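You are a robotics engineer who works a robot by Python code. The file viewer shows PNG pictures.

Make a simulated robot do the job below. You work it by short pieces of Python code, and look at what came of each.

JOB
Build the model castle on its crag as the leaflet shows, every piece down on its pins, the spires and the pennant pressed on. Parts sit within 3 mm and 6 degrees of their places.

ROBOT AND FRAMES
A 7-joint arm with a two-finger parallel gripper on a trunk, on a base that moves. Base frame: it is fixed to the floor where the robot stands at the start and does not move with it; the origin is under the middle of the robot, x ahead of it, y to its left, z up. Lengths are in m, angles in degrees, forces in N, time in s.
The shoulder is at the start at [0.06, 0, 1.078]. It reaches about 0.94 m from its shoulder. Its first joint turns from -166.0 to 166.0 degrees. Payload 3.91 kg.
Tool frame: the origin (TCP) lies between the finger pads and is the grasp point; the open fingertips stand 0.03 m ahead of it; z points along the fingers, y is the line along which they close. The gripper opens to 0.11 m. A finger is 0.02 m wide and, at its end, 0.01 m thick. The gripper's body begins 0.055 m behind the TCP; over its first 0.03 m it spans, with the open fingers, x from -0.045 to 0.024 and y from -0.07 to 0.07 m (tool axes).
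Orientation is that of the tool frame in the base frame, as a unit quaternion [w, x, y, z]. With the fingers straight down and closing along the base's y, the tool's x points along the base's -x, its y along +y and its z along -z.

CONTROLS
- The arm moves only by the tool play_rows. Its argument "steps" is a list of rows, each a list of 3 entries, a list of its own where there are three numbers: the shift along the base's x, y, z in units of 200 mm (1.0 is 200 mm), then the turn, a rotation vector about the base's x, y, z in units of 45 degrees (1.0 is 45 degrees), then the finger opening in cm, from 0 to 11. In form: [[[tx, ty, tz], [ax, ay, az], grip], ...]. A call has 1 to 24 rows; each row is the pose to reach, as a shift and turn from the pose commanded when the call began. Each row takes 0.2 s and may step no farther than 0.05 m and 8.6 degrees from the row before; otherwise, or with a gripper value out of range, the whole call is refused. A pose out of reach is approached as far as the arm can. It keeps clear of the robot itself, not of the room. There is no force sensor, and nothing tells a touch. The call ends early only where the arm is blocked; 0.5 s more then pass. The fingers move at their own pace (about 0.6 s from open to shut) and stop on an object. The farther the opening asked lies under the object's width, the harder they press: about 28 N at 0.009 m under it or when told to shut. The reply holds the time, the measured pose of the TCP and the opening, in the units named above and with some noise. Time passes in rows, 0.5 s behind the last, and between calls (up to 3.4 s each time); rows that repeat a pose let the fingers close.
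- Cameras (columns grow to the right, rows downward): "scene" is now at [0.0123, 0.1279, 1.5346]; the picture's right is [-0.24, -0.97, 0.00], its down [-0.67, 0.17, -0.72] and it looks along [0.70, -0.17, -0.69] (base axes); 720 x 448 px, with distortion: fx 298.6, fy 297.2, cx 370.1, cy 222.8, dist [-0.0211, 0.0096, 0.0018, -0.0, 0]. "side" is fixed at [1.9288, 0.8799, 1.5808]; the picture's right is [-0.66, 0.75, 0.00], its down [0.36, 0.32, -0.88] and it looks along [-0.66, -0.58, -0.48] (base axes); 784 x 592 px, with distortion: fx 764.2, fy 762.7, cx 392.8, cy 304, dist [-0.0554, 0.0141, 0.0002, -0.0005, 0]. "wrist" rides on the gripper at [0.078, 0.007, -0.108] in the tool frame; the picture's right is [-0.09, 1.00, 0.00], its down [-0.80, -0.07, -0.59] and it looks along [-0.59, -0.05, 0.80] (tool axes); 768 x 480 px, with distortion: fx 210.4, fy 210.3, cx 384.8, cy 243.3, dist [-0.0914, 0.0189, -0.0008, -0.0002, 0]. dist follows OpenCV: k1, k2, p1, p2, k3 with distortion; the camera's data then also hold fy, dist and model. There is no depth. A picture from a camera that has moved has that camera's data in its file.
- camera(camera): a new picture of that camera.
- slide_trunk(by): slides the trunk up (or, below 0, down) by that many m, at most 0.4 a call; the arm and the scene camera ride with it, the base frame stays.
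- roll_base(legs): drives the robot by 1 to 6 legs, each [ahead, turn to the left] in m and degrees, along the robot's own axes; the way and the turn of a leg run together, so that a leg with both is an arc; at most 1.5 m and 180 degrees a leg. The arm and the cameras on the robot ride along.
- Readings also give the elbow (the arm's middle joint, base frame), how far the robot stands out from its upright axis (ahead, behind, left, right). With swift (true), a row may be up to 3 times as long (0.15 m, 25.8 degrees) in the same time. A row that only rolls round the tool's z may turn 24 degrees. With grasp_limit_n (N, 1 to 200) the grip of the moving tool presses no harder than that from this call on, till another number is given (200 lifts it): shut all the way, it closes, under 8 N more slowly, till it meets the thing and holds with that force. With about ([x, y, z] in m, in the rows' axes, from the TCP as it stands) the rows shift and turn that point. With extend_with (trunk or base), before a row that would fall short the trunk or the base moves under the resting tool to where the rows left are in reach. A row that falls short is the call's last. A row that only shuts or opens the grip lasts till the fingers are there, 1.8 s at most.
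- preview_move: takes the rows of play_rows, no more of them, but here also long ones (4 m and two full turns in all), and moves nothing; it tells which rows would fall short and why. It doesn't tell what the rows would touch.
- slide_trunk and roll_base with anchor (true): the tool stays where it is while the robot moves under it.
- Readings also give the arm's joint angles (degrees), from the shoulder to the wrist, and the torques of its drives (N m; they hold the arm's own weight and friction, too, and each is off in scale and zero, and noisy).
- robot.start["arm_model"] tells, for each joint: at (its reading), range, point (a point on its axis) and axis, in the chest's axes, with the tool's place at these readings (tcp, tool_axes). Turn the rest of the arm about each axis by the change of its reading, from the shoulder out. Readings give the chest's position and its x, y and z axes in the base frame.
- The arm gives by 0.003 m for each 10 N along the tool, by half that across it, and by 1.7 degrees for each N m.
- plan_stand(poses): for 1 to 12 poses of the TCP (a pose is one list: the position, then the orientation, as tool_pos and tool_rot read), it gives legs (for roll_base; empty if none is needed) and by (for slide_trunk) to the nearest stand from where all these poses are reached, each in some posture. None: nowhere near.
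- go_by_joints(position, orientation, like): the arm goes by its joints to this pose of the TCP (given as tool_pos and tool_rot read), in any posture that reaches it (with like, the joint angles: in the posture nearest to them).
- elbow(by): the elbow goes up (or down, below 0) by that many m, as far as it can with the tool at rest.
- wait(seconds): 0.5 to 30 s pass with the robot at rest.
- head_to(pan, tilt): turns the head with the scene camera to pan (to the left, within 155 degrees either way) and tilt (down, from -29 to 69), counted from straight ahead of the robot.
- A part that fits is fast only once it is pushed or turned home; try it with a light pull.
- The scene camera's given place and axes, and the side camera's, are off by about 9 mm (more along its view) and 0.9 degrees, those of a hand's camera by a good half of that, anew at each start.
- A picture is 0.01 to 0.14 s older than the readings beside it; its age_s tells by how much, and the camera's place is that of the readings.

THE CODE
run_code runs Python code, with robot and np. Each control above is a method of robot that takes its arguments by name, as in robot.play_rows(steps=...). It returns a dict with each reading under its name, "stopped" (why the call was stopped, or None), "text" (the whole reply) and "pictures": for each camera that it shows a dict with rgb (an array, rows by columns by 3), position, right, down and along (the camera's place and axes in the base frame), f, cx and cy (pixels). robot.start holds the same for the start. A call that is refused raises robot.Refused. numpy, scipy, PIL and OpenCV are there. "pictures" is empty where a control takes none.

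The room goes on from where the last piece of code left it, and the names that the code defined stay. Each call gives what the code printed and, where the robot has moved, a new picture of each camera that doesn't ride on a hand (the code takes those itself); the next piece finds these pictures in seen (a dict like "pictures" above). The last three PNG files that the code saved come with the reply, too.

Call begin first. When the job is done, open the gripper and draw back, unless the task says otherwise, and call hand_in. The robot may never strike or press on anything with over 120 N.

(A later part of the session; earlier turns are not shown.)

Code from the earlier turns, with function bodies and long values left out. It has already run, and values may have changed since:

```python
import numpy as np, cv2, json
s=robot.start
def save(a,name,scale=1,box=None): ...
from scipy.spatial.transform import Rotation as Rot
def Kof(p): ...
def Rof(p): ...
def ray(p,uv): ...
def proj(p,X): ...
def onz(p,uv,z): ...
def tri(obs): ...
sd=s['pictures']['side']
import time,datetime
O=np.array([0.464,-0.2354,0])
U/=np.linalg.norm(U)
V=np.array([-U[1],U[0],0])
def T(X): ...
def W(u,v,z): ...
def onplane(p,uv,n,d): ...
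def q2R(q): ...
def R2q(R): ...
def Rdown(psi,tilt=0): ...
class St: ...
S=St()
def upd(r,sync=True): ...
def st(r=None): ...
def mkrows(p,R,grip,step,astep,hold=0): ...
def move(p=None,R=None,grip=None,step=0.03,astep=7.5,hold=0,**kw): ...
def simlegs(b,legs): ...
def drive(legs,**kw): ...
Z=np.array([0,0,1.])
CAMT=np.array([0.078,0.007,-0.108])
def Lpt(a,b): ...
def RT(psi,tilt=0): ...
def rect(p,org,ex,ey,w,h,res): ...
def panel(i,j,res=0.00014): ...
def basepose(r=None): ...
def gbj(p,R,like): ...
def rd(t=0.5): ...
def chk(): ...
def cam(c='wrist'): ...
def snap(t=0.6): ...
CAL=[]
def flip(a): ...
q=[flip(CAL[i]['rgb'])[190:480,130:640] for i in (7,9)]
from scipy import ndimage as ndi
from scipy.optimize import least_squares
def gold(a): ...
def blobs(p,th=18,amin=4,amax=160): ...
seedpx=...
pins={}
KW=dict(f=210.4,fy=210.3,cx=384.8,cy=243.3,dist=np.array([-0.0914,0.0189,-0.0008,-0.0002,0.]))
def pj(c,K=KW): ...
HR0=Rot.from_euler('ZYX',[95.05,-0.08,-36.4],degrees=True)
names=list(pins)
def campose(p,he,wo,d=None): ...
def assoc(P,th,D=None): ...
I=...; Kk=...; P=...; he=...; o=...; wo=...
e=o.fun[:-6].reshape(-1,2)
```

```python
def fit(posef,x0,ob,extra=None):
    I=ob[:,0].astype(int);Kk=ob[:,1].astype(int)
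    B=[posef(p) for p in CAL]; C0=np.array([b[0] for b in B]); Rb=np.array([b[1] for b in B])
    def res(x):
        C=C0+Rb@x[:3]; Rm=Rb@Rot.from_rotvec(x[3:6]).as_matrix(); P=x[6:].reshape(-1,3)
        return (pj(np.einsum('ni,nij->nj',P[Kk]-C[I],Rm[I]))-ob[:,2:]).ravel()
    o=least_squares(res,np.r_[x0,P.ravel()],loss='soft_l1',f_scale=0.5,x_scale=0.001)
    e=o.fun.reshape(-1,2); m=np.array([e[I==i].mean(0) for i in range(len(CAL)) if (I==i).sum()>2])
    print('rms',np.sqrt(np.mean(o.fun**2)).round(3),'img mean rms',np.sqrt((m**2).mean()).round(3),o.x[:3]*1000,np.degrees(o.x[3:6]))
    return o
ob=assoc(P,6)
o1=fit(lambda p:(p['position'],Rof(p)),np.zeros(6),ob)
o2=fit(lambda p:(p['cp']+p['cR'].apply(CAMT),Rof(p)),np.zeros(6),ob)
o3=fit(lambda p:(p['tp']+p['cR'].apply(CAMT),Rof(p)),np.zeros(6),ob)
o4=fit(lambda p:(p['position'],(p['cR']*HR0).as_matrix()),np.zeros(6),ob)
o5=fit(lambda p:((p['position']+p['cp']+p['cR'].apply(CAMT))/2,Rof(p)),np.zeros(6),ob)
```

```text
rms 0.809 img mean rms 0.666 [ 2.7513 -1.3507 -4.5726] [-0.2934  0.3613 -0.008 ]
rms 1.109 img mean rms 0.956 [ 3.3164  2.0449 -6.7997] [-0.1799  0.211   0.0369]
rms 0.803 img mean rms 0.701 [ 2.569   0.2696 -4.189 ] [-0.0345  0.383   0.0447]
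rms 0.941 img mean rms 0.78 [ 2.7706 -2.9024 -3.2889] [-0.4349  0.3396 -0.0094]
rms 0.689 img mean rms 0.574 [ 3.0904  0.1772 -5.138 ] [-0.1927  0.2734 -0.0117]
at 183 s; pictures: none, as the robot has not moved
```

```python
P=o5.x[6:].reshape(-1,3); dC=o5.x[:6].copy()
def prior(p):
    Rb=Rof(p); return p['position']+Rb@dC[:3], Rb@Rot.from_rotvec(dC[3:]).as_matrix()
def locate(p,P,th=5,srot=0.003):
    c,Rm=prior(p); bl=blobs(p); uv=pj((P-c)@Rm); ks=[];z=[]
    for k in range(len(P)):
        d=np.linalg.norm(bl[:,:2]-uv[k],axis=1); j=d.argmin()
        if d[j]<th and 8<uv[k,0]<760 and 8<uv[k,1]<300: ks.append(k);z.append(bl[j,:2])
    def res(x): return np.r_[(pj((P[ks]-c-x[:3])@(Rot.from_rotvec(x[3:]).as_matrix()@Rm))-z).ravel()/0.3,x[:3]/0.003,x[3:]/srot]
    o=least_squares(res,np.zeros(6),x_scale=0.001)
    return c+o.x[:3],Rot.from_rotvec(o.x[3:]).as_matrix()@Rm,len(ks)
def TV(d): d=np.array(d); return np.stack([d@U,d@V,d[...,2]],-1)
p0=W(0.88,0.30,0.95); REP=[]
def rep(tag):
    p=snap(); REP.append(p); c,Rm,n=locate(p,P)
    tcp=c+Rm@Rot.from_rotvec(dC[3:]).as_matrix().T@(-dC[:3]-HR0.inv().apply(CAMT))
    p['vt']=tcp
    print(tag,n,'vis',(TV(tcp-p0)*1000).round(2),'read',(TV(p['tp']-p0)*1000).round(1),'cam',(TV(p['position']-S.R.apply(CAMT)-p0)*1000).round(1),p['j'],p['chest'][2])
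move(p0,RT(-90))
for nm,d in [('+u',U),('-u',-U),('+v',V),('-v',-V),('+z',Z),('+z',Z),('-z',-Z*0.6)]:
    move(p0+d*0.03); move(p0); rep(nm)
move(p0+Z*0.03); move(p0)
for k in [0.5,1,1.5,2,2.5,3,2,1,0]:
    move(p0+U*k/1000); rep('u%.1f'%k)
for k in [0.5,1,1.5,2,2.5,3,2,1,0]:
    move(p0+V*k/1000); rep('v%.1f'%k)
```

```text
+u 9 vis [0.28 2.47 1.69] read [0.7 1.  1.3] cam [0.3 2.3 0.5] [2.2, 33.0, 3.9, 101.7, -3.0, 45.4, 5.3] 1.0764
-u 9 vis [1.21 1.41 2.26] read [4.7 0.8 0.7] cam [0.7 2.5 2. ] [2.0, 33.1, 3.8, 101.5, -2.9, 45.5, 5.4] 1.077
+v 9 vis [ 0.56  1.37 -0.22] read [ 2.7  2.3 -1.6] cam [ 0.4  3.1 -1.3] [2.1, 33.3, 3.7, 101.6, -2.9, 45.2, 5.2] 1.0762
-v 8 vis [-0.87  1.75  2.04] read [0.6 2.  0.6] cam [-1.   2.   1.4] [2.2, 33.1, 3.7, 101.6, -2.8, 45.4, 5.0] 1.0761
+z 9 vis [-1.12 -1.63  2.94] read [ 1.  -1.4  1.8] cam [-1.4 -0.9  3.8] [2.1, 33.3, 3.6, 100.8, -2.7, 45.9, 4.9] 1.076
+z 8 vis [-3.48 -2.07  2.96] read [-2.8 -2.9  2.3] cam [-4.4 -0.3  1.6] [2.3, 33.4, 3.5, 100.8, -2.7, 45.9, 4.6] 1.076
-z 8 vis [-4.16 -2.52  0.45] read [-3.2 -3.1  0.8] cam [-3.8 -2.8 -0.5] [2.3, 33.7, 3.4, 100.7, -2.6, 45.7, 4.5] 1.0761
u0.5 9 vis [-3.56 -1.15  0.82] read [-2.7 -1.7  1.3] cam [-3.9 -0.7 -0.4] [2.2, 33.5, 3.4, 101.0, -2.6, 45.6, 4.6] 1.0765
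u1.0 8 vis [-2.18 -1.47  0.67] read [-1.2 -2.2  0.5] cam [-2.8  0.4  0.8] [2.1, 33.5, 3.4, 101.0, -2.6, 45.6, 4.7] 1.0765
u1.5 7 vis [-1.25 -0.62  0.69] read [-0.1 -0.6 -1. ] cam [-1.   0.2  0.8] [2.0, 33.4, 3.4, 101.1, -2.6, 45.5, 4.8] 1.0765
u2.0 9 vis [-0.   -1.07  1.39] read [ 0.5 -1.6  1. ] cam [ 0.8 -1.5  1.4] [1.9, 33.4, 3.4, 101.0, -2.6, 45.7, 4.9] 1.0765
u2.5 9 vis [ 0.01 -1.08  1.42] read [ 0.5 -1.6  1. ] cam [ 0.8 -1.5  1.4] [1.9, 33.4, 3.4, 101.0, -2.6, 45.7, 4.9] 1.0765
u3.0 9 vis [0.85 0.24 1.19] read [3.1 0.5 0.2] cam [1.7 1.2 0.7] [1.8, 33.3, 3.4, 101.3, -2.6, 45.5, 5.1] 1.0765
u2.0 9 vis [-0.25  0.4   1.13] read [ 0.6 -0.4  1. ] cam [-2.5  0.1  0.5] [1.9, 33.3, 3.4, 101.3, -2.6, 45.5, 4.9] 1.0765
u1.0 7 vis [0.09 0.24 2.  ] read [2.2 0.6 1.2] cam [-0.4  0.3  1.2] [1.9, 33.2, 3.4, 101.3, -2.6, 45.6, 5.0] 1.0765
u0.0 8 vis [-1.89  0.39  1.97] read [0.3 0.1 1.1] cam [-4.4  0.1  2. ] [2.1, 33.2, 3.4, 101.3, -2.6, 45.6, 4.7] 1.0765
v0.5 8 vis [-1.78  0.96  1.73] read [-1.3  1.2  0.2] cam [-4.2  0.5  1.7] [2.0, 33.1, 3.4, 101.5, -2.6, 45.5, 4.8] 1.0765
v1.0 8 vis [-1.65  1.44  0.84] read [0.1 1.3 0.7] cam [-2.4  2.2  1.5] [2.0, 33.2, 3.4, 101.6, -2.6, 45.3, 4.8] 1.0765
v1.5 8 vis [-1.59  2.4   1.62] read [0.6 3.4 2.1] cam [-2.3  2.4  0.5] [2.0, 33.0, 3.4, 101.8, -2.6, 45.3, 4.8] 1.0765
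v2.0 8 vis [-1.36  2.44  0.68] read [ 0.1  1.8 -0.4] cam [-2.1  2.5  0.5] [2.0, 33.1, 3.4, 101.8, -2.6, 45.2, 4.8] 1.0765
v2.5 9 vis [-1.31  2.27  1.45] read [0.1 1.6 0. ] cam [-2.4  3.8  0.8] [2.0, 33.0, 3.4, 101.8, -2.6, 45.3, 4.8] 1.0765
v3.0 7 vis [-2.14  3.42  1.51] read [-0.4  3.5  1.4] cam [-2.8  3.9  1.6] [2.1, 32.9, 3.4, 102.0, -2.6, 45.2, 4.7] 1.0765
v2.0 7 vis [-2.13  3.43  1.49] read [-0.4  3.5  1.4] cam [-2.8  3.9  1.6] [2.1, 32.9, 3.4, 102.0, -2.6, 45.2, 4.7] 1.0765
v1.0 9 vis [-1.37  1.29  1.44] read [ 0.4  1.1 -0.4] cam [-1.7  3.3  0.9] [2.0, 33.2, 3.4, 101.5, -2.6, 45.4, 4.8] 1.0765
v0.0 8 vis [-1.53  0.18  1.26] read [-0.5  1.2  0.4] cam [-1.   0.1  0.7] [2.0, 33.3, 3.4, 101.3, -2.6, 45.5, 4.8] 1.0765
at 217 s; pictures: scene, side
```

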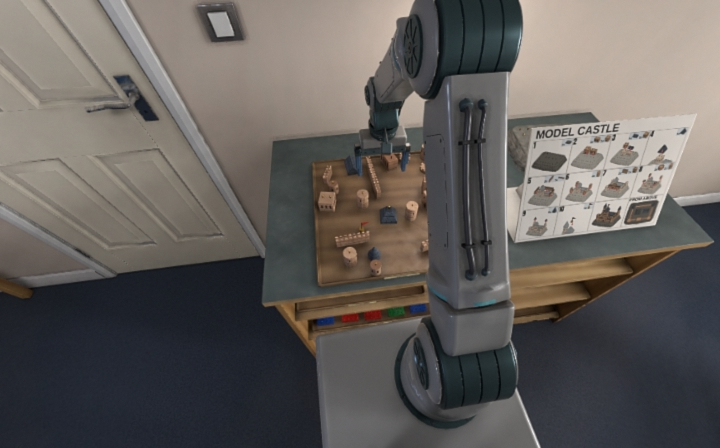

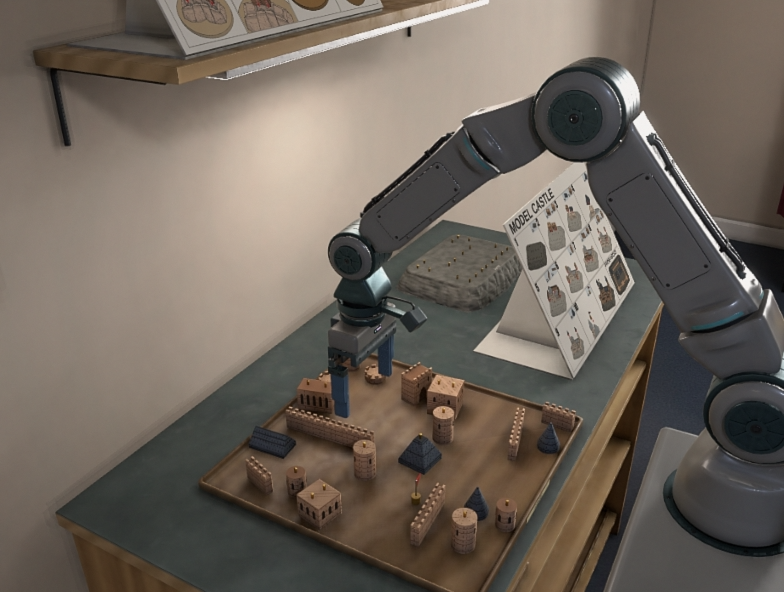

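```python
AM=s['arm_model']; AX=np.array(AM['axis'],float);AX/=np.linalg.norm(AX,axis=1)[:,None];PT=np.array(AM['point']);AT=np.array(AM['at'])
TA=np.array(AM['tool_axes']).T; TA=Rot.from_matrix(TA).as_matrix()
def fkc(j,off=np.zeros(7)):
    R=np.eye(3);t=np.zeros(3)
    for i in range(7):
        Ri=Rot.from_rotvec(AX[i]*np.radians(j[i]-AT[i]+off[i])).as_matrix()
        t=t+R@(PT[i]-Ri@PT[i]); R=R@Ri
    return R@np.array(AM['tcp'])+t,R@TA
def fk(j,chest,cax,off=np.zeros(7)):
    p,R=fkc(j,off); C=Rot.from_matrix(np.array(cax).T).as_matrix()
    return np.array(chest)+C@p,C@R
d=np.array([TV(fk(p['j'],p['chest'],p['cax'])[0]-p['vt']) for p in REP])*1000
print('fk-vis',d.mean(0),d.std(0))
d=np.array([TV(p['tp']-p['vt']) for p in REP])*1000; print('read-vis',d.mean(0),d.std(0))
d=np.array([TV(p['position']-p['vt']) for p in REP])*1000; print('cam-vis',d.mean(0),d.std(0))
d=np.array([TV(p['cp']-p['vt']) for p in REP])*1000; print('cmd-vis',d.mean(0),d.std(0))
def fkcam(p):
    t,R=fk(p['j'],p['chest'],p['cax']); return t+R@CAMT,R@HR0.as_matrix()
o6=fit(fkcam,np.zeros(6),ob)
o7=fit(lambda p:(fkcam(p)[0],Rof(p)),np.zeros(6),ob)
for p in CAL[::3]:
    t,R=fk(p['j'],p['chest'],p['cax']); print((TV(t-p['tp'])*1000).round(1),(R.T@(p['position']-t)*1000).round(1),Rot.from_matrix(R.T@Rof(p)).as_euler('ZYX',degrees=True).round(2))
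```

```text
fk-vis [ 0.6145 -0.1585 -1.2466] [0.5713 0.6053 0.3134]
read-vis [ 1.4553 -0.1642 -0.7125] [0.7271 0.6014 0.6802]
cam-vis [  6.5184  78.5009 107.6115] [0.8933 0.7832 0.5774]
cmd-vis [ 1.7658 -0.0399 -1.4165] [1.2521 1.2112 0.7145]
rms 0.525 img mean rms 0.47 [ 2.9467 -0.4767 -5.09  ] [-0.3069  0.3797  0.0434]
rms 0.502 img mean rms 0.452 [ 2.9434  0.0149 -5.5085] [-0.1688  0.3049 -0.0201]
[ 0.3  1.4 -0.5] [  78.7    3.5 -108.4] [ 95.14   0.06 -36.5 ]
[ 0.6 -0.1  0.6] [  78.8    4.3 -108.5] [ 94.97  -0.03 -36.58]
[ 2.6 -0.2 -0.7] [  76.8    4.8 -107.5] [ 95.11   0.01 -36.45]
[2.  1.5 0.8] [  79.1    3.3 -108. ] [ 95.    -0.   -36.45]
[ 0.5  0.4 -0.9] [  74.8    4.8 -109.4] [ 95.02   0.03 -36.38]
[-0.2  0.8 -0.5] [  74.9    6.5 -109. ] [ 94.97   0.   -36.52]
[1.  1.3 0.3] [  75.8    6.3 -108.1] [ 95.13   0.08 -36.56]
[ 1.6  1.3 -0.3] [  77.3    4.  -108.2] [ 94.99   0.01 -36.45]
[ 1.9 -0.3  1. ] [  80.3    8.5 -109.2] [ 95.05   0.11 -36.47]
[1.3 0.6 1.2] [  80.3    8.1 -107.7] [ 95.06   0.15 -36.41]
[1.3 0.7 0.5] [  81.     8.8 -109. ] [ 95.12   0.02 -36.48]
[ 2.2  0.4 -1.9] [  81.1    6.1 -108.7] [ 95.04   0.04 -36.47]
at 217 s; pictures: none, as the robot has not moved
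```

```python
def sens(p):
    t,R=fk(p['j'],p['chest'],p['cax'])
    R2=Rof(p)@HR0.as_matrix().T
    Rm=Rot.from_matrix(np.array([R,R2])).mean().as_matrix()
    t2=p['position']-Rm@CAMT
    return 0.5*t+0.25*t2+0.25*p['tp'],Rm
def senscam(p):
    t,R=sens(p); return t+R@CAMT,R@HR0.as_matrix()
o8=fit(senscam,np.zeros(6),ob)
HT=CAMT+HR0.apply(o8.x[:3]); HR=(HR0*Rot.from_rotvec(o8.x[3:6])).as_matrix(); P=o8.x[6:].reshape(-1,3)
print(HT*1000,Rot.from_matrix(HR).as_euler('ZYX',degrees=True))
for n,X in zip(names,P): print(n,T(X))
def setcam(p):
    t,R=sens(p); p['C']=t+R@HT; p['Rm']=R@HR; p['tcp']=t; p['Rt']=R; return p
def cc(p):
    q=dict(p); q['position']=p['C']; q['right'],q['down'],q['along']=p['Rm'].T; return q
for p in CAL: setcam(p)
def grid(im,u0,v0,res,step=0.02):
    im=im.copy()
    for u in np.arange(np.floor(u0/step)*step,u0-im.shape[1]*res,-step):
        x=int(round((u0-u)/res)); cv2.line(im,(x,0),(x,im.shape[0]),(0,255,255),1); cv2.putText(im,'%.2f'%u,(x+2,12),0,0.4,(255,255,255),1)
    for v in np.arange(np.ceil(v0/step)*step,v0+im.shape[0]*res,step):
        y=int(round((v-v0)/res)); cv2.line(im,(0,y),(im.shape[1],y),(0,255,255),1); cv2.putText(im,'%.2f'%v,(2,y-2),0,0.4,(255,255,255),1)
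    return im
def ortho(imgs,z,u0,v0,w,h,res):
    acc=0;ws=0
    for p in imgs:
        im=rect(cc(p),W(u0,v0,z),-U,V,w,h,res).astype('f4')
        q=cc(p); m=np.zeros((480,768,3),'u1'); m[6:205,100:668]=255; q['rgb']=m
        mk=rect(q,W(u0,v0,z),-U,V,w,h,res)[...,0]/255.
        a,b=np.meshgrid(np.arange(0,w,res),np.arange(0,h,res)); c=T(p['C'])
        wt=mk*np.exp(-((u0-a-c[0])**2+(v0+b-c[1])**2)/0.03**2/2*1.0)+1e-30*mk
        acc=acc+im*wt[...,None];ws=ws+wt
    return (acc/(ws[...,None]+1e-40)).clip(0,255).astype('u1')
im=ortho(CAL,0.862,1.10,0.12,0.44,0.48,0.00033)
save(cv2.addWeighted(im,0.75,grid(im,1.10,0.12,0.00033),0.25,0),'a.png')
```

```text
rms 0.428 img mean rms 0.36 [ 2.8821 -0.5888 -4.6471] [-0.2452  0.3636  0.0284]
[  80.9649   10.1601 -111.387 ] [ 94.8564   0.2292 -36.6455]
tA [0.708  0.1646 0.8814]
tB [0.8087 0.3969 0.8813]
tC [0.9372 0.3343 0.8811]
tD [0.9924 0.519  0.8811]
uA [1.0178 0.2708 0.8672]
uB [0.9329 0.553  0.8668]
kl1 [0.7389 0.3539 0.8776]
kl2 [0.7346 0.3775 0.8772]
ku1 [1.0501 0.3219 0.8695]
ku2 [1.0288 0.3266 0.8693]
h1 [0.8372 0.1649 0.8715]
h2 [0.8289 0.194  0.872 ]
py [0.8715 0.3908 0.8735]
at 217 s; pictures: a.png
```

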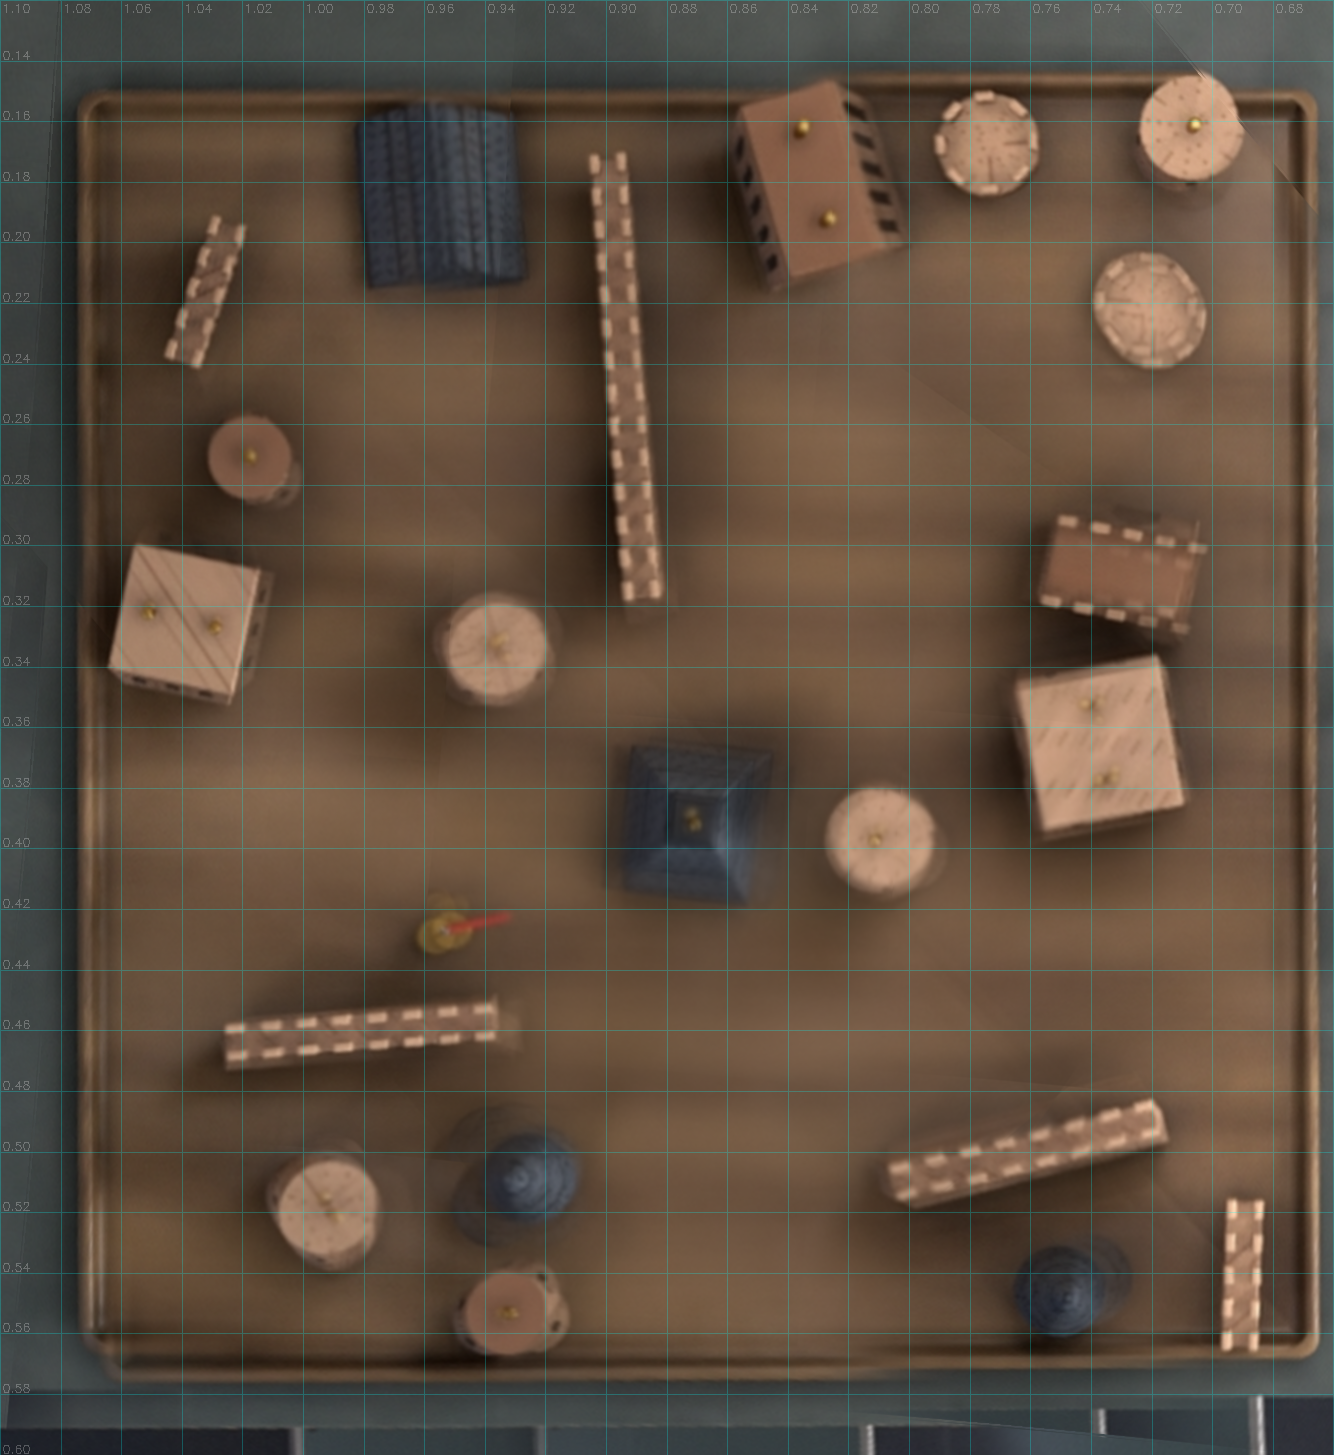

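```python
from scipy.spatial import ConvexHull
RW=np.array([U,V,Z]).T
def setcam(p):
    t,R=sens(p); p['tcp']=T(t); p['Rt']=RW.T@R; p['C']=p['tcp']+p['Rt']@HT; p['Rm']=p['Rt']@HR; return p
def cc(p):
    q=dict(p); q['position']=O+RW@p['C']; q['right'],q['down'],q['along']=(RW@p['Rm']).T; return q
for p in CAL: setcam(p)
def ring(a,b,z,x=0,y=0): return [[x-a/2,y-b/2,z],[x+a/2,y-b/2,z],[x+a/2,y+b/2,z],[x-a/2,y+b/2,z]]
def box(a,b,z0,z1,x=0,y=0): return np.array(ring(a,b,z0,x,y)+ring(a,b,z1,x,y))
def circ(r,z,n=36,x=0,y=0): a=np.arange(n)*2*np.pi/n; return np.c_[x+r*np.cos(a),y+r*np.sin(a),np.full(n,z)]
def cyl(r,z0,z1,n=36,x=0,y=0): return np.r_[circ(r,z0,n,x,y),circ(r,z1,n,x,y)]
def merl(L,t,h,mh,n,ml=0.0058,mt=0.003):
    return [box(ml,mt,h-1e-4,h+mh,x,y) for x in np.linspace(-L/2+ml/2,L/2-ml/2,n) for y in (-t/2+mt/2,t/2-mt/2)]
DIM=dict(tr=.016,th=.050,ur=.013,uh=.036,cr=.017,ch=.013,kla=.046,klh=.046,kua=.042,kuh=.038,ha=.056,hb=.032,hh=.040,ga=.044,gb=.028,gh=.044,mh=.004,wt=.012,wh=.031,wl=.148,wm=.088,ws=.048,
 sr=.016,sb=.008,sh=.042,pa=.046,pb=.006,pt=.012,ph=.042,ra=.058,rb=.036,rz=.006,rh=.022,rl=.056,rw=.004,fr=.007,fh=.014,z0=.827)
def shape(k,D):
    if k=='tower': return [cyl(D['tr'],0,D['th'])]
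    if k=='turret': return [cyl(D['ur'],0,D['uh'])]
    if k=='cap': return [cyl(D['cr'],0,D['ch'])]
    if k=='keepL': return [box(D['kla'],D['kla'],0,D['klh'])]
    if k=='keepU': return [box(D['kua'],D['kua'],0,D['kuh'])]
    if k=='hall': return [box(D['ha'],D['hb'],0,D['hh'])]
    if k=='gate': return [box(D['ga'],D['gb'],0,D['gh'])]+merl(D['ga'],D['gb'],D['gh'],D['mh'],5,0.005)
    if k in('wl','wm','ws'): return [box(D[k],D['wt'],0,D['wh'])]+merl(D[k],D['wt'],D['wh'],D['mh'],dict(wl=13,wm=8,ws=5)[k],dict(wl=.0059,wm=.0059,ws=.0053)[k])
    if k=='spire': return [np.r_[cyl(D['sr'],0,D['sb']),circ(0.0008,D['sh'])]]
    if k=='pyr': return [np.r_[box(D['pa'],D['pa'],0,D['pb']),ring(D['pt'],D['pt'],D['ph'])]]
    if k=='roof': return [np.r_[box(D['ra'],D['rb'],0,D['rz']),ring(D['rl'],D['rw'],D['rh'])]]
    if k=='flag': return [cyl(D['fr'],0,D['fh'],24)]
class Topo:
    def __init__(s_,Vv):
        h=ConvexHull(Vv); eq=h.equations; fid=[];F=[]
        for e in eq:
            for i,f in enumerate(F):
                if np.abs(f[:3]-e[:3]).max()<1e-4: fid.append(i);break
            else: F.append(e); fid.append(len(F)-1)
        s_.tri=[None]*len(F); ed={}
        for si,sm in enumerate(h.simplices):
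            a,b,c=sm
            if np.cross(Vv[b]-Vv[a],Vv[c]-Vv[a])@eq[si,:3]<0: b,c=c,b
            s_.tri[fid[si]]=(a,b,c)
            for x,y in((a,b),(b,c),(c,a)): ed.setdefault((min(x,y),max(x,y)),set()).add(fid[si])
        s_.tri=np.array(s_.tri); s_.E=np.array([(*k,*v) for k,v in ed.items() if len(v)==2]); F=np.array(F)
        s_.crease=(F[s_.E[:,2],:3]*F[s_.E[:,3],:3]).sum(1)<np.cos(np.radians(35))
    def planes(s_,Vv):
        n=np.cross(Vv[s_.tri[:,1]]-Vv[s_.tri[:,0]],Vv[s_.tri[:,2]]-Vv[s_.tri[:,0]]); n/=np.linalg.norm(n,axis=1)[:,None]
        return n,(n*Vv[s_.tri[:,0]]).sum(1)
TOPO={k:[Topo(v) for v in shape(k,DIM)] for k in ['tower','turret','cap','keepL','keepU','hall','gate','wl','wm','ws','spire','pyr','roof','flag']}
TB=Topo(box(1,1,0,1))
PARTS=dict(tA=['tower',.708,.1646,0],tB=['tower',.8087,.3969,0],tC=['tower',.9372,.3343,0],tD=['tower',.9924,.519,0],uA=['turret',1.0178,.2708,0],uB=['turret',.9329,.553,0],
 cA=['cap',.775,.168,0],cB=['cap',.720,.222,0],sA=['spire',.928,.508,0],sB=['spire',.749,.547,0],keepL=['keepL',.7368,.3657,100.3],keepU=['keepU',1.0395,.3242,167.6],hall=['hall',.833,.1795,105.9],
 gate=['gate',.729,.31,169],wl=['wl',.8936,.2443,94.5],wm1=['wm',.981,.461,185.5],wm2=['wm',.762,.499,194.6],ws1=['ws',1.032,.216,71],ws2=['ws',.690,.541,87.7],roof=['roof',.957,.185,94],pyr=['pyr',.8715,.3908,174],flag=['flag',.954,.427,191])
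def Rz(a): a=np.radians(a); c,s_=np.cos(a),np.sin(a); return np.array([[c,-s_,0],[s_,c,0],[0,0,1.]])
def solids(k,t,R,D=None): return [(v@R.T+t,tp) for v,tp in zip(shape(k,D or DIM),TOPO[k])]
def fingers(w):
    out=[]
    for sg in(-1,1):
        out.append((box(0.021,0.011,-0.0,0.0305,0,sg*(w/2+0.005)),TB)); out.append((box(0.023,0.021,-0.06,-0.002,0,sg*(w/2+0.010)),TB))
    out.append((box(0.069,0.16,-0.09,-0.054,-0.0105,0),TB))
    return out
def blocked(X,C,sol,eps=0.0004):
    out=np.zeros(len(X),bool); d=C-X
    for Vv,tp in sol:
        c=Vv.mean(0); rad=np.linalg.norm(Vv-c,axis=1).max()
        t=np.clip(((c-X)*d).sum(1)/(d*d).sum(1),0,1); near=np.linalg.norm(X+t[:,None]*d-c,axis=1)<rad+0.002
        if not near.any(): continue
        n,o=tp.planes(Vv); a=X[near]@n.T-(o-eps); b=d[near]@n.T
        with np.errstate(divide='ignore',invalid='ignore'):
            tt=-a/b
        lo=np.maximum(np.where(b<0,tt,-9).max(1),0); hi=np.minimum(np.where(b>0,tt,9).min(1),1)
        out[np.where(near)[0][lo<hi]]=True
    return out
def samples(sol,C,occ,ds=0.0015):
    out=[];off=0;Xs=[]
    for si,(Vv,tp) in enumerate(sol):
        n,o=tp.planes(Vv); fr=(n@C-o)/np.linalg.norm(C-Vv.mean(0)); f1=fr[tp.E[:,2]];f2=fr[tp.E[:,3]]
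        use=((f1>0)!=(f2>0))|(tp.crease&(f1>0)&(f2>0))
        thin=tp.crease&(((f1>0)&(f1<0.10))|((f2>0)&(f2<0.10)))&(f1>0)&(f2>0)
        rows=[]
        for (a,b,_,_),sil in zip(tp.E[use&~thin],((f1>0)!=(f2>0))[use&~thin]):
            if si>0 and min(a,b)<4: continue
            L=np.linalg.norm(Vv[a]-Vv[b]); m=max(1,int(L/ds))
            for t in (np.arange(m)+0.5)/m:
                if L>0.008 and min(t,1-t)*L<0.0012: continue
                rows.append((a+off,b+off,t,si,sil))
        out+=rows; off+=len(Vv)
    if not out: return np.zeros((0,5))
    A=np.array(out,float); Va=np.vstack([v for v,_ in sol]); X=Va[A[:,0].astype(int)]*(1-A[:,2:3])+Va[A[:,1].astype(int)]*A[:,2:3]
    bad=blocked(X,C,occ,-0.0012)
    if len(sol)>1:
        bad|=blocked(X,C,sol[:1],0.0003)
        m0=A[:,3]==0
        bad[m0]|=blocked(X[m0],C,sol[1:],-0.0003); bad[~m0]|=blocked(X[~m0],C,sol[1:],0.0003)
    return A[~bad]
def fimg(p):
    if 'F' not in p: p['F']=cv2.GaussianBlur(p['rgb'].astype('f4'),(0,0),0.5)
    return p['F']
def search(p,C,Rm,Va,A,rng):
    a=Va[A[:,0].astype(int)];b=Va[A[:,1].astype(int)];X=a*(1-A[:,2:3])+b*A[:,2:3]
    c=(X-C)@Rm; uv=pj(c); tg=pj((X+(b-a)/np.linalg.norm(b-a,axis=1)[:,None]*1e-4-C)@Rm)-uv; L=np.linalg.norm(tg,axis=1); tg/=L[:,None]+1e-12
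    nr=np.c_[-tg[:,1],tg[:,0]]; ss=np.arange(-rng-1,rng+1.01,0.25)
    F=fimg(p); pr=0
    for k in(-0.8,0,0.8):
        Q=(uv+tg*k)[:,None]+nr[:,None]*ss[None,:,None]
        pr=pr+cv2.remap(F,Q[...,0].astype('f4'),Q[...,1].astype('f4'),cv2.INTER_CUBIC)/3
    g=np.linalg.norm(pr[:,4:]-pr[:,:-4],axis=2); s2=ss[2:-2]
    pk=np.zeros_like(g,bool); pk[:,1:-1]=(g[:,1:-1]>=g[:,:-2])&(g[:,1:-1]>g[:,2:])
    j=(g*pk*np.exp(-0.5*(s2/(rng*0.8))**2)).argmax(1); i=np.arange(len(j)); j=np.clip(j,1,len(s2)-2)
    y0,y1,y2=g[i,j-1],g[i,j],g[i,j+1]; d=s2[j]+0.25*0.5*(y0-y2)/np.minimum(y0-2*y1+y2,-1e-6)
    ok=pk[i,j]&(y1>5)&(c[:,2]>0.03)&(uv[:,0]>25)&(uv[:,0]<743)&(uv[:,1]>5)&(uv[:,1]<300)&(L>0.02)
    return ok,uv+nr*d[:,None],nr,np.sqrt(np.clip(y1/25,0,1))
def handocc(p): return [(v@p['Rt'].T+p['tcp'],tp) for v,tp in fingers(p['w'])]
def draw(p,items,box_=None,sc=4,occ=None):
    im=cv2.resize(p['rgb'],None,fx=sc,fy=sc,interpolation=cv2.INTER_CUBIC)
    for i,sol in enumerate(items):
        oc=handocc(p)+[x[0] for k,x in enumerate(items) if k!=i] if occ is None else occ
        A=samples(sol,p['C'],oc,0.002)
        if not len(A): continue
        Va=np.vstack([v for v,_ in sol]); X=Va[A[:,0].astype(int)]*(1-A[:,2:3])+Va[A[:,1].astype(int)]*A[:,2:3]
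        c=(X-p['C'])@p['Rm']
        for q in pj(c[c[:,2]>0.03]):
            if abs(q).max()<2000: cv2.circle(im,(int((q[0]+0.5)*sc*16-8),int((q[1]+0.5)*sc*16-8)),14,(0,255,0),-1,cv2.LINE_AA,4)
    if box_: im=im[box_[1]*sc:box_[3]*sc,box_[0]*sc:box_[2]*sc]
    return flip(im)
def traysol(): return {n:solids(k,np.array([u,v,DIM['z0']]),Rz(a)) for n,(k,u,v,a) in PARTS.items()}
ts=traysol()
save(np.vstack([draw(CAL[i],list(ts.values()),(128,0,638,290),3) for i in(6,8)]),'a.png')
save(np.vstack([draw(CAL[i],list(ts.values()),(128,0,638,290),3) for i in(3,29)]),'b.png')
```

```text
at 217 s; pictures: a.png, b.png
```

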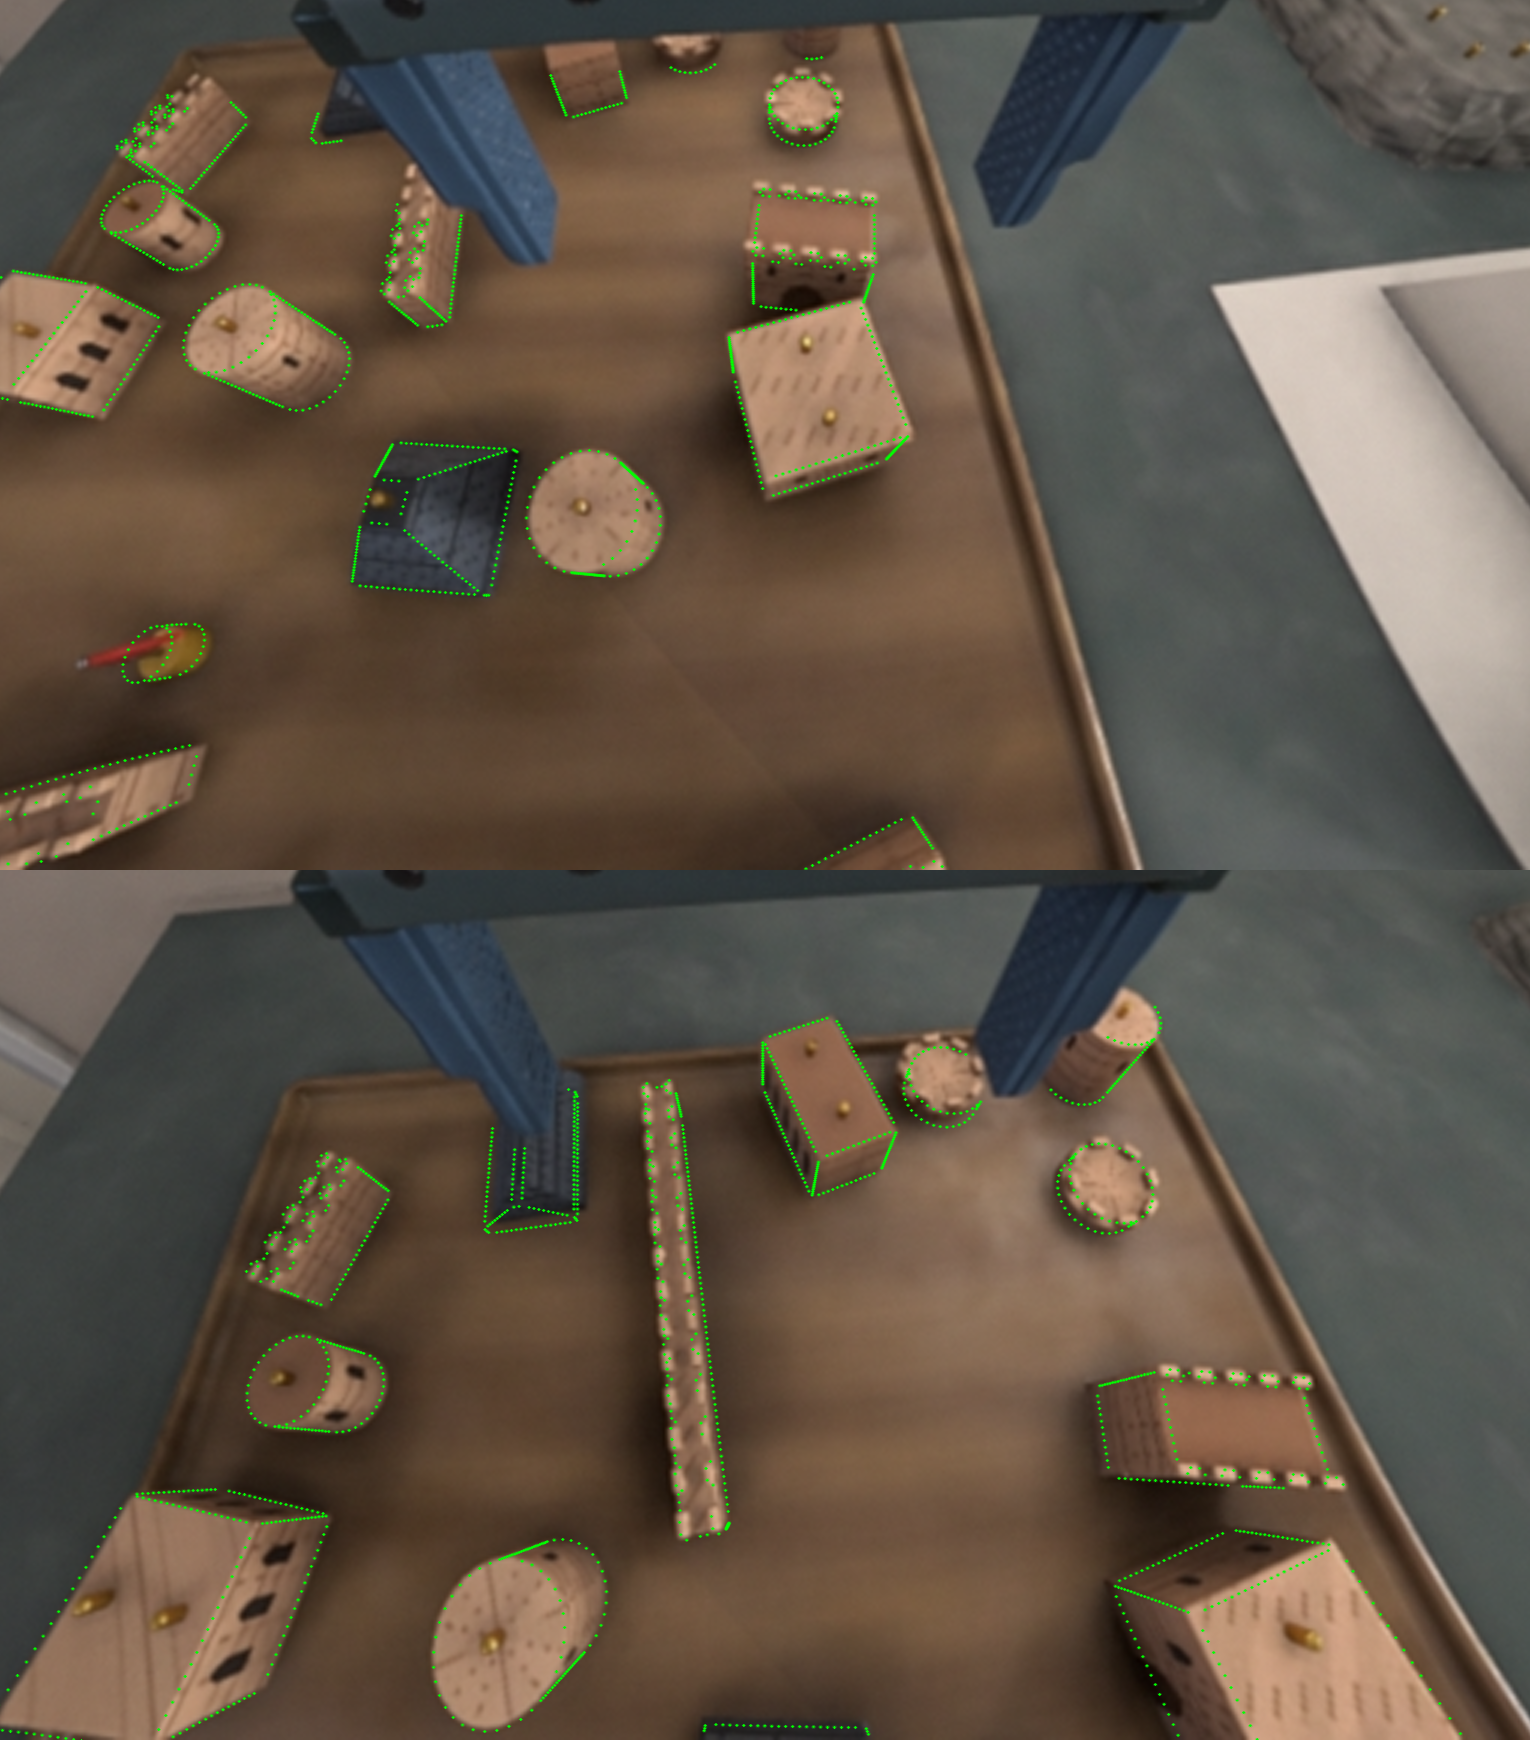

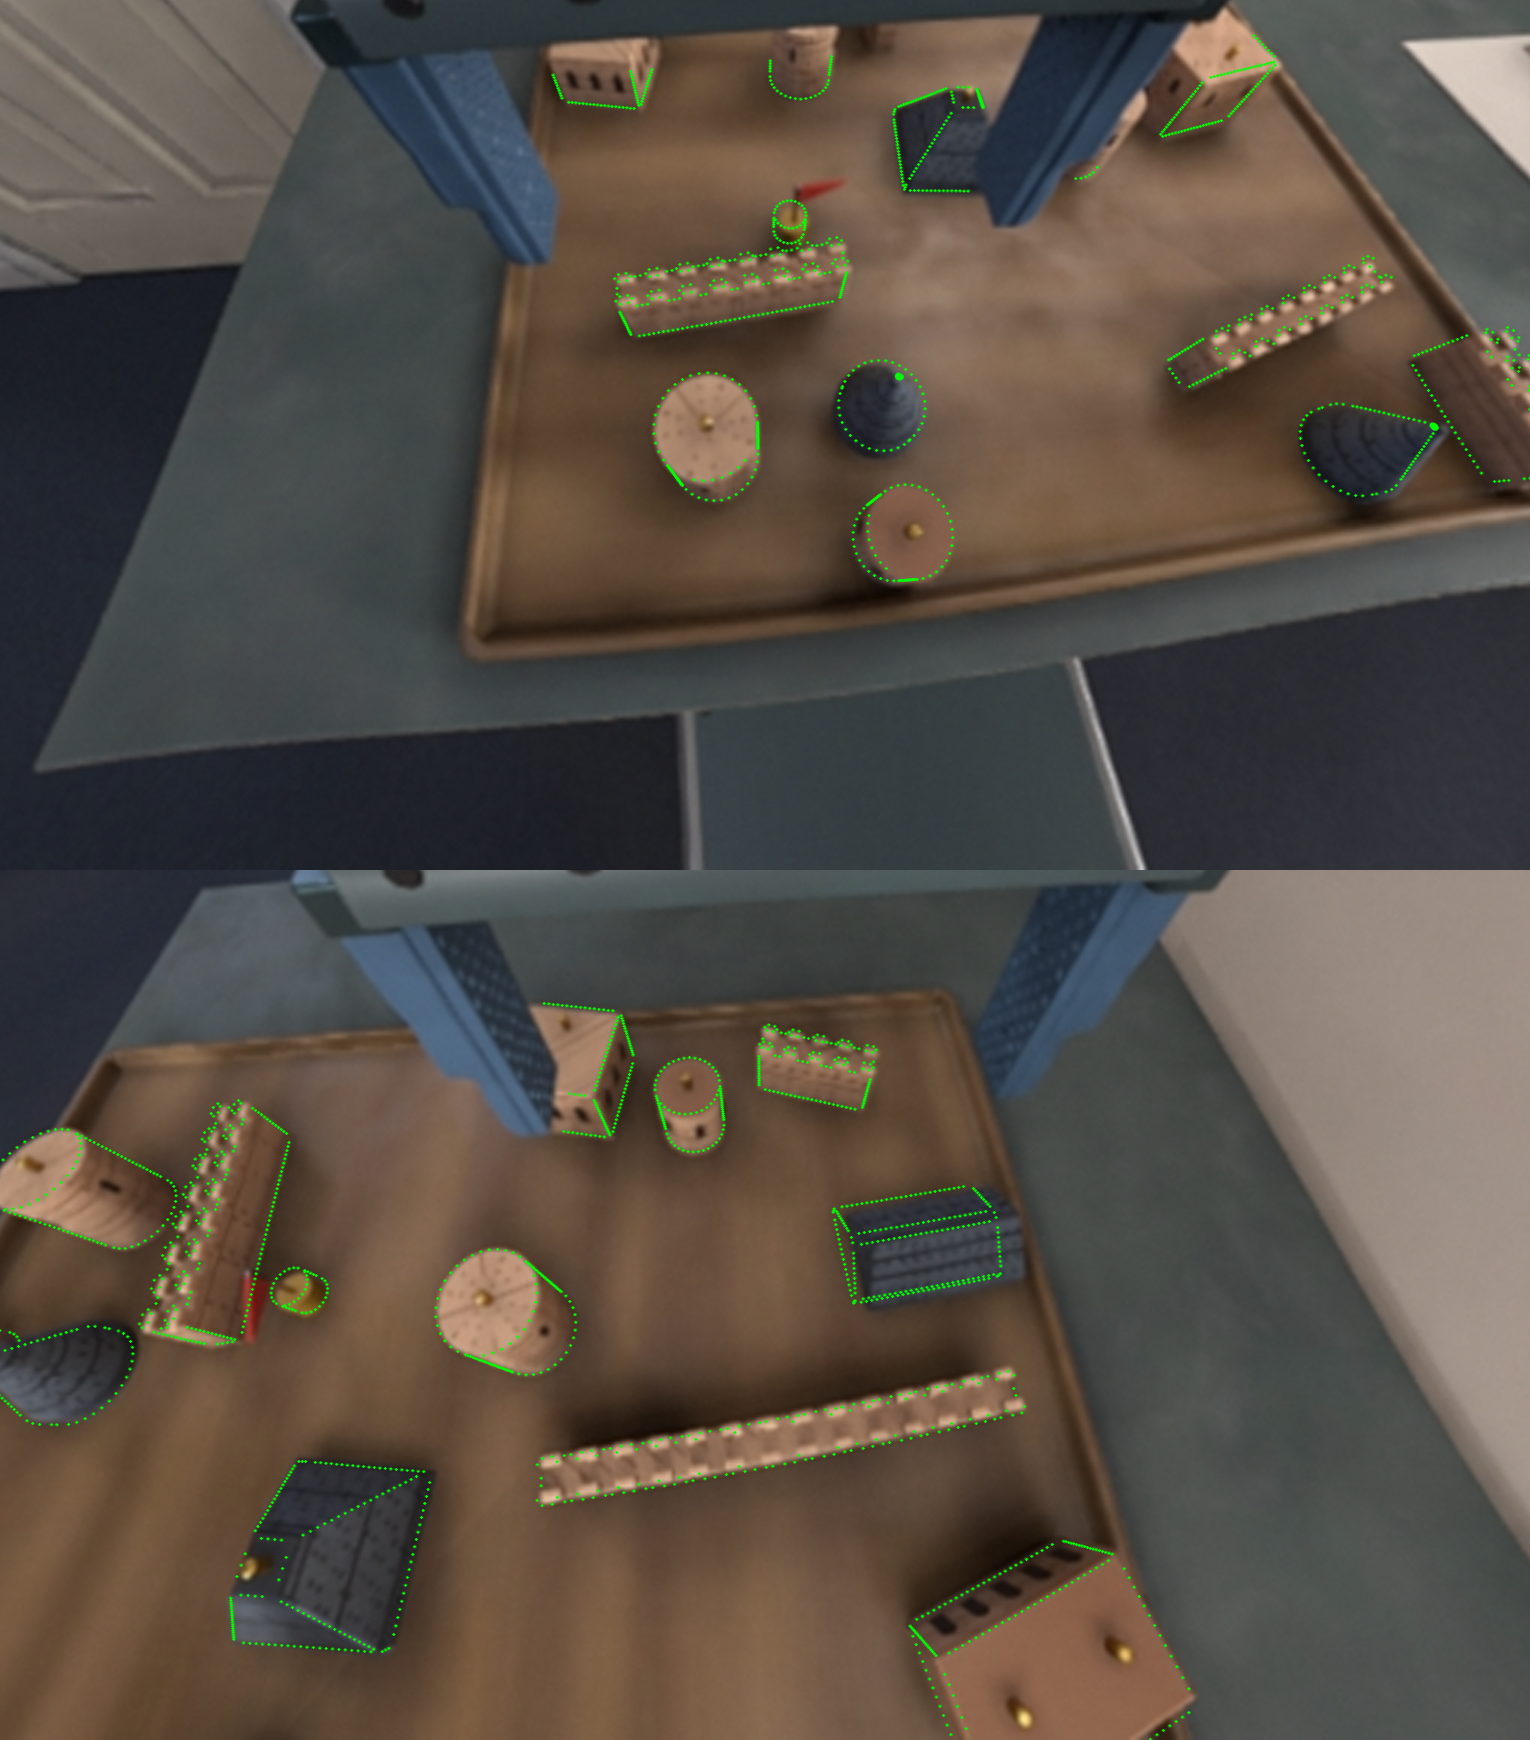

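```python
import scipy.sparse as sp
_shape=shape
def shape(k,D):
    if k=='cap': return [cyl(D['cr'],0,D['ch'])]+[box(0.003,0.0062,D['ch']-1e-4,D['ch']+D['cm'],D['cr']-0.0017,0)@Rz(a).T for a in range(0,360,45)]
    return _shape(k,D)
DIM.update(cm=0.004,ch=0.014,pz=0.004,pkl=0.024,pku=0.022,phl=0.030,fh=0.012)
TOPO['cap']=[Topo(v) for v in shape('cap',DIM)]
PARTS['cA'][1:]=[.774,.165,4];PARTS['cB'][1:]=[.720,.2205,0];PARTS['roof'][1:]=[.9545,.180,94];PARTS['sA'][2]=.509
def toppins(k,D):
    if k=='tower': return np.array([[0,0,D['th']+D['pz']]])
    if k=='turret': return np.array([[0,0,D['uh']+D['pz']]])
    if k=='pyr': return np.array([[0,0,D['ph']+D['pz']]])
    for kk,h,d in(('keepL','klh','pkl'),('keepU','kuh','pku'),('hall','hh','phl')):
        if k==kk: return np.array([[-D[d]/2,0,D[h]+D['pz']],[D[d]/2,0,D[h]+D['pz']]])
    return np.zeros((0,3))
def allv(k,D): return np.vstack(shape(k,D)+[toppins(k,D)])
def dproj(X,C,Rm):
    uv=pj((X-C)@Rm); J=np.stack([(pj((X+e*1e-5-C)@Rm)-uv)/1e-5 for e in np.eye(3)],-1); return uv,J
def gather(p,sol,occ,pinX,rng,maxd=0.33,pth=3.0):
    # returns vertex index a,b,t, target, normal, weight
    rows=[]; Va=np.vstack([v for v,_ in sol]); c=(Va.mean(0)-p['C'])@p['Rm']
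    if c[2]<0.04 or np.linalg.norm(c)>maxd or abs(c[0]/c[2])>2 or c[1]/c[2]<-1.7 or c[1]/c[2]>0.5: return None
    A=samples(sol,p['C'],occ)
    if len(A)>3:
        ok,q,nr,wt=search(p,p['C'],p['Rm'],Va,A,rng); wt=wt*np.where(A[:,3]>0,0.5,1)*np.where(A[:,4]>0,1,0.6)
        if len(sol[0][0])>40: wt=wt*0.9
        rows.append(np.c_[A[:,:3],q,nr,wt][ok])
    if len(pinX):
        if 'bl' not in p: p['bl']=blobs(p)
        vis=~blocked(pinX,p['C'],occ,-0.003)
        for k,X in enumerate(pinX):
            uv=pj((X-p['C'])@p['Rm']); d=np.linalg.norm(p['bl'][:,:2]-uv,axis=1); j=d.argmin()
            if vis[k] and d[j]<pth and 20<uv[0]<748 and 8<uv[1]<300:
                rows.append(np.array([[len(Va)+k,len(Va)+k,0,*p['bl'][j,:2],1,0,2.0],[len(Va)+k,len(Va)+k,0,*p['bl'][j,:2],0,1,2.0]]))
    rows=[x for x in rows if len(x)]
    return np.vstack(rows) if rows else None
def bundle(imgs,rng,dims=True,hand=True,iters=3,names_=None):
    global HT,HR
    dk=list(DIM) if dims else []; pn=names_ or list(PARTS); nI=len(imgs); o1=len(dk);o2=o1+3*len(pn);o3=o2+6*nI;N=o3+6
    ts=traysol(); G=[]
    for i,p in enumerate(imgs):
        ho=handocc(p)
        for j,n in enumerate(pn):
            k,u,v,a=PARTS[n]; occ=ho+[x[0] for m,x in ts.items() if m!=n and np.hypot(PARTS[m][1]-u,PARTS[m][2]-v)<0.12]
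            g=gather(p,ts[n],occ,toppins(k,DIM)@Rz(a).T+[u,v,DIM['z0']],rng)
            if g is not None: G.append((i,j,g))
    for it in range(iters):
        H=np.zeros((N,N));b=np.zeros(N);E=[]
        VV=[];dV=[]
        for n in pn:
            k,u,v,a=PARTS[n]; f=lambda D:allv(k,D)@Rz(a).T+[u,v,D['z0']]; V0=f(DIM); VV.append(V0); dd={}
            for m,key in enumerate(dk):
                d=(f({**DIM,key:DIM[key]+1e-5})-V0)/1e-5
                if np.abs(d).max()>1e-6: dd[m]=d
            dV.append(dd)
        for i,j,g in G:
            p=imgs[i]; a=g[:,0].astype(int);bb=g[:,1].astype(int);t=g[:,2:3]; X=VV[j][a]*(1-t)+VV[j][bb]*t
            uv,J=dproj(X,p['C'],p['Rm']); r=((uv-g[:,3:5])*g[:,5:7]).sum(1); Jx=np.einsum('ni,nij->nj',g[:,5:7],J)
            wt=(g[:,7]/0.8)**2/(1+(r/0.6)**2); E.append(r)
            cols=[];idx=[]
            for m,d in dV[j].items(): cols.append((Jx*(d[a]*(1-t)+d[bb]*t)).sum(1)); idx.append(m)
            _,u,v,_=PARTS[pn[j]]; cols+=[Jx[:,0],Jx[:,1],-Jx[:,0]*(X[:,1]-v)+Jx[:,1]*(X[:,0]-u)]; idx+=[o1+3*j+q for q in range(3)]
            Jr=-np.cross(X-p['C'],Jx); cols+=list((-Jx).T)+list(Jr.T); idx+=[o2+6*i+q for q in range(6)]
            Jm=np.array(cols).T; H[np.ix_(idx,idx)]+=Jm.T@(Jm*wt[:,None]); b[idx]+=Jm.T@(r*wt)
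        for i,p in enumerate(imgs):
            r=np.r_[p['C']-p['tcp']-p['Rt']@HT,Rot.from_matrix(p['Rm']@(p['Rt']@HR).T).as_rotvec()]; wt=1/np.r_[[0.0005]*3,[0.0012]*3]**2
            Jm=np.c_[np.eye(6),-np.kron(np.eye(2),p['Rt'])]; idx=list(range(o2+6*i,o2+6*i+6))+list(range(o3,N))
            H[np.ix_(idx,idx)]+=Jm.T@(Jm*wt[:,None]); b[idx]+=Jm.T@(r*wt)
        dg=np.r_[[1/0.002**2]*o1,[1/0.005**2,1/0.005**2,1/0.05**2]*len(pn),[0]*(6*nI),[1/0.01**2 if hand else 1e16]*6]
        x=-np.linalg.solve(H+np.diag(dg),b)
        for m,key in enumerate(dk): DIM[key]+=x[m]
        for j,n in enumerate(pn):
            PARTS[n][1]+=x[o1+3*j];PARTS[n][2]+=x[o1+3*j+1]
            if PARTS[n][0] not in('tower','turret','spire','flag'): PARTS[n][3]+=np.degrees(x[o1+3*j+2])
        for i,p in enumerate(imgs): p['C']=p['C']+x[o2+6*i:o2+6*i+3]; p['Rm']=Rot.from_rotvec(x[o2+6*i+3:o2+6*i+6]).as_matrix()@p['Rm']
        HT=HT+x[o3:o3+3]; HR=Rot.from_rotvec(x[o3+3:]).as_matrix()@HR
    E=np.concatenate(E); print('n',len(E),'median |r|',np.median(abs(E)).round(3),'HT',HT*1000,Rot.from_matrix(HR).as_euler('ZYX',degrees=True))
t0=time.time()
for rng in(4,3,2,2): bundle(CAL,rng); print(time.time()-t0)
print({k:round(float(v)*1000,2) for k,v in DIM.items()})
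for n,v in PARTS.items(): print(n,v[0],np.round(v[1:],4))
ts=traysol()
save(np.vstack([draw(CAL[i],list(ts.values()),(128,0,638,290),3) for i in(8,29)]),'a.png')
```

```text
n 51821 median |r| 0.447 HT [  80.9296   10.271  -111.7211] [ 94.8331   0.2233 -36.6469]
6.178957223892212
n 51948 median |r| 0.304 HT [  80.8282   10.3298 -111.6807] [ 94.8453   0.2119 -36.63  ]
11.210283517837524
n 51539 median |r| 0.263 HT [  80.8037   10.3483 -111.5671] [ 94.8566   0.2097 -36.6239]
15.878076314926147
n 50941 median |r| 0.258 HT [  80.7795   10.3518 -111.6284] [ 94.8569   0.2079 -36.617 ]
20.452890872955322
{'tr': 15.97, 'th': 50.06, 'ur': 13.5, 'uh': 35.98, 'cr': 16.87, 'ch': 15.5, 'kla': 47.91, 'klh': 46.24, 'kua': 41.91, 'kuh': 37.88, 'ha': 57.4, 'hb': 31.8, 'hh': 40.27, 'ga': 45.77, 'gb': 27.72, 'gh': 48.42, 'mh': 4.22, 'wt': 11.95, 'wh': 29.4, 'wl': 148.56, 'wm': 88.75, 'ws': 49.92, 'sr': 16.97, 'sb': 8.65, 'sh': 43.52, 'pa': 46.88, 'pb': 7.55, 'pt': 13.96, 'ph': 41.75, 'ra': 61.97, 'rb': 37.15, 'rz': 7.45, 'rh': 30.83, 'rl': 55.62, 'rw': 0.25, 'fr': 6.51, 'fh': 11.87, 'z0': 825.51, 'cm': 3.69, 'pz': 6.04, 'pkl': 23.97, 'pku': 21.83, 'phl': 30.04}
tA tower [0.7084 0.1648 0.    ]
tB tower [0.8086 0.3969 0.    ]
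tC tower [0.9375 0.3342 0.    ]
tD tower [0.9929 0.5186 0.    ]
uA turret [1.0179 0.2707 0.    ]
uB turret [0.9331 0.5528 0.    ]
cA cap [0.7762 0.1643 5.2361]
cB cap [ 0.7201  0.2213 -4.4095]
sA spire [0.9302 0.5089 0.    ]
sB spire [0.7483 0.5474 0.    ]
keepL keepL [  0.7368   0.3658 100.1823]
keepU keepU [  1.0394   0.3242 168.0822]
hall hall [  0.8332   0.1794 106.1954]
gate gate [  0.7312   0.309  168.421 ]
wl wl [ 0.8946  0.2436 94.7137]
wm1 wm [  0.9811   0.4608 184.1063]
wm2 wm [  0.7619   0.4995 194.1528]
ws1 ws [ 1.0326  0.2154 71.0963]
ws2 ws [ 0.6898  0.5419 87.9136]
roof roof [ 0.9547  0.1781 94.9792]
pyr pyr [  0.8719   0.3906 172.9918]
flag flag [  0.9531   0.4271 191.    ]
at 217 s; pictures: a.png
```

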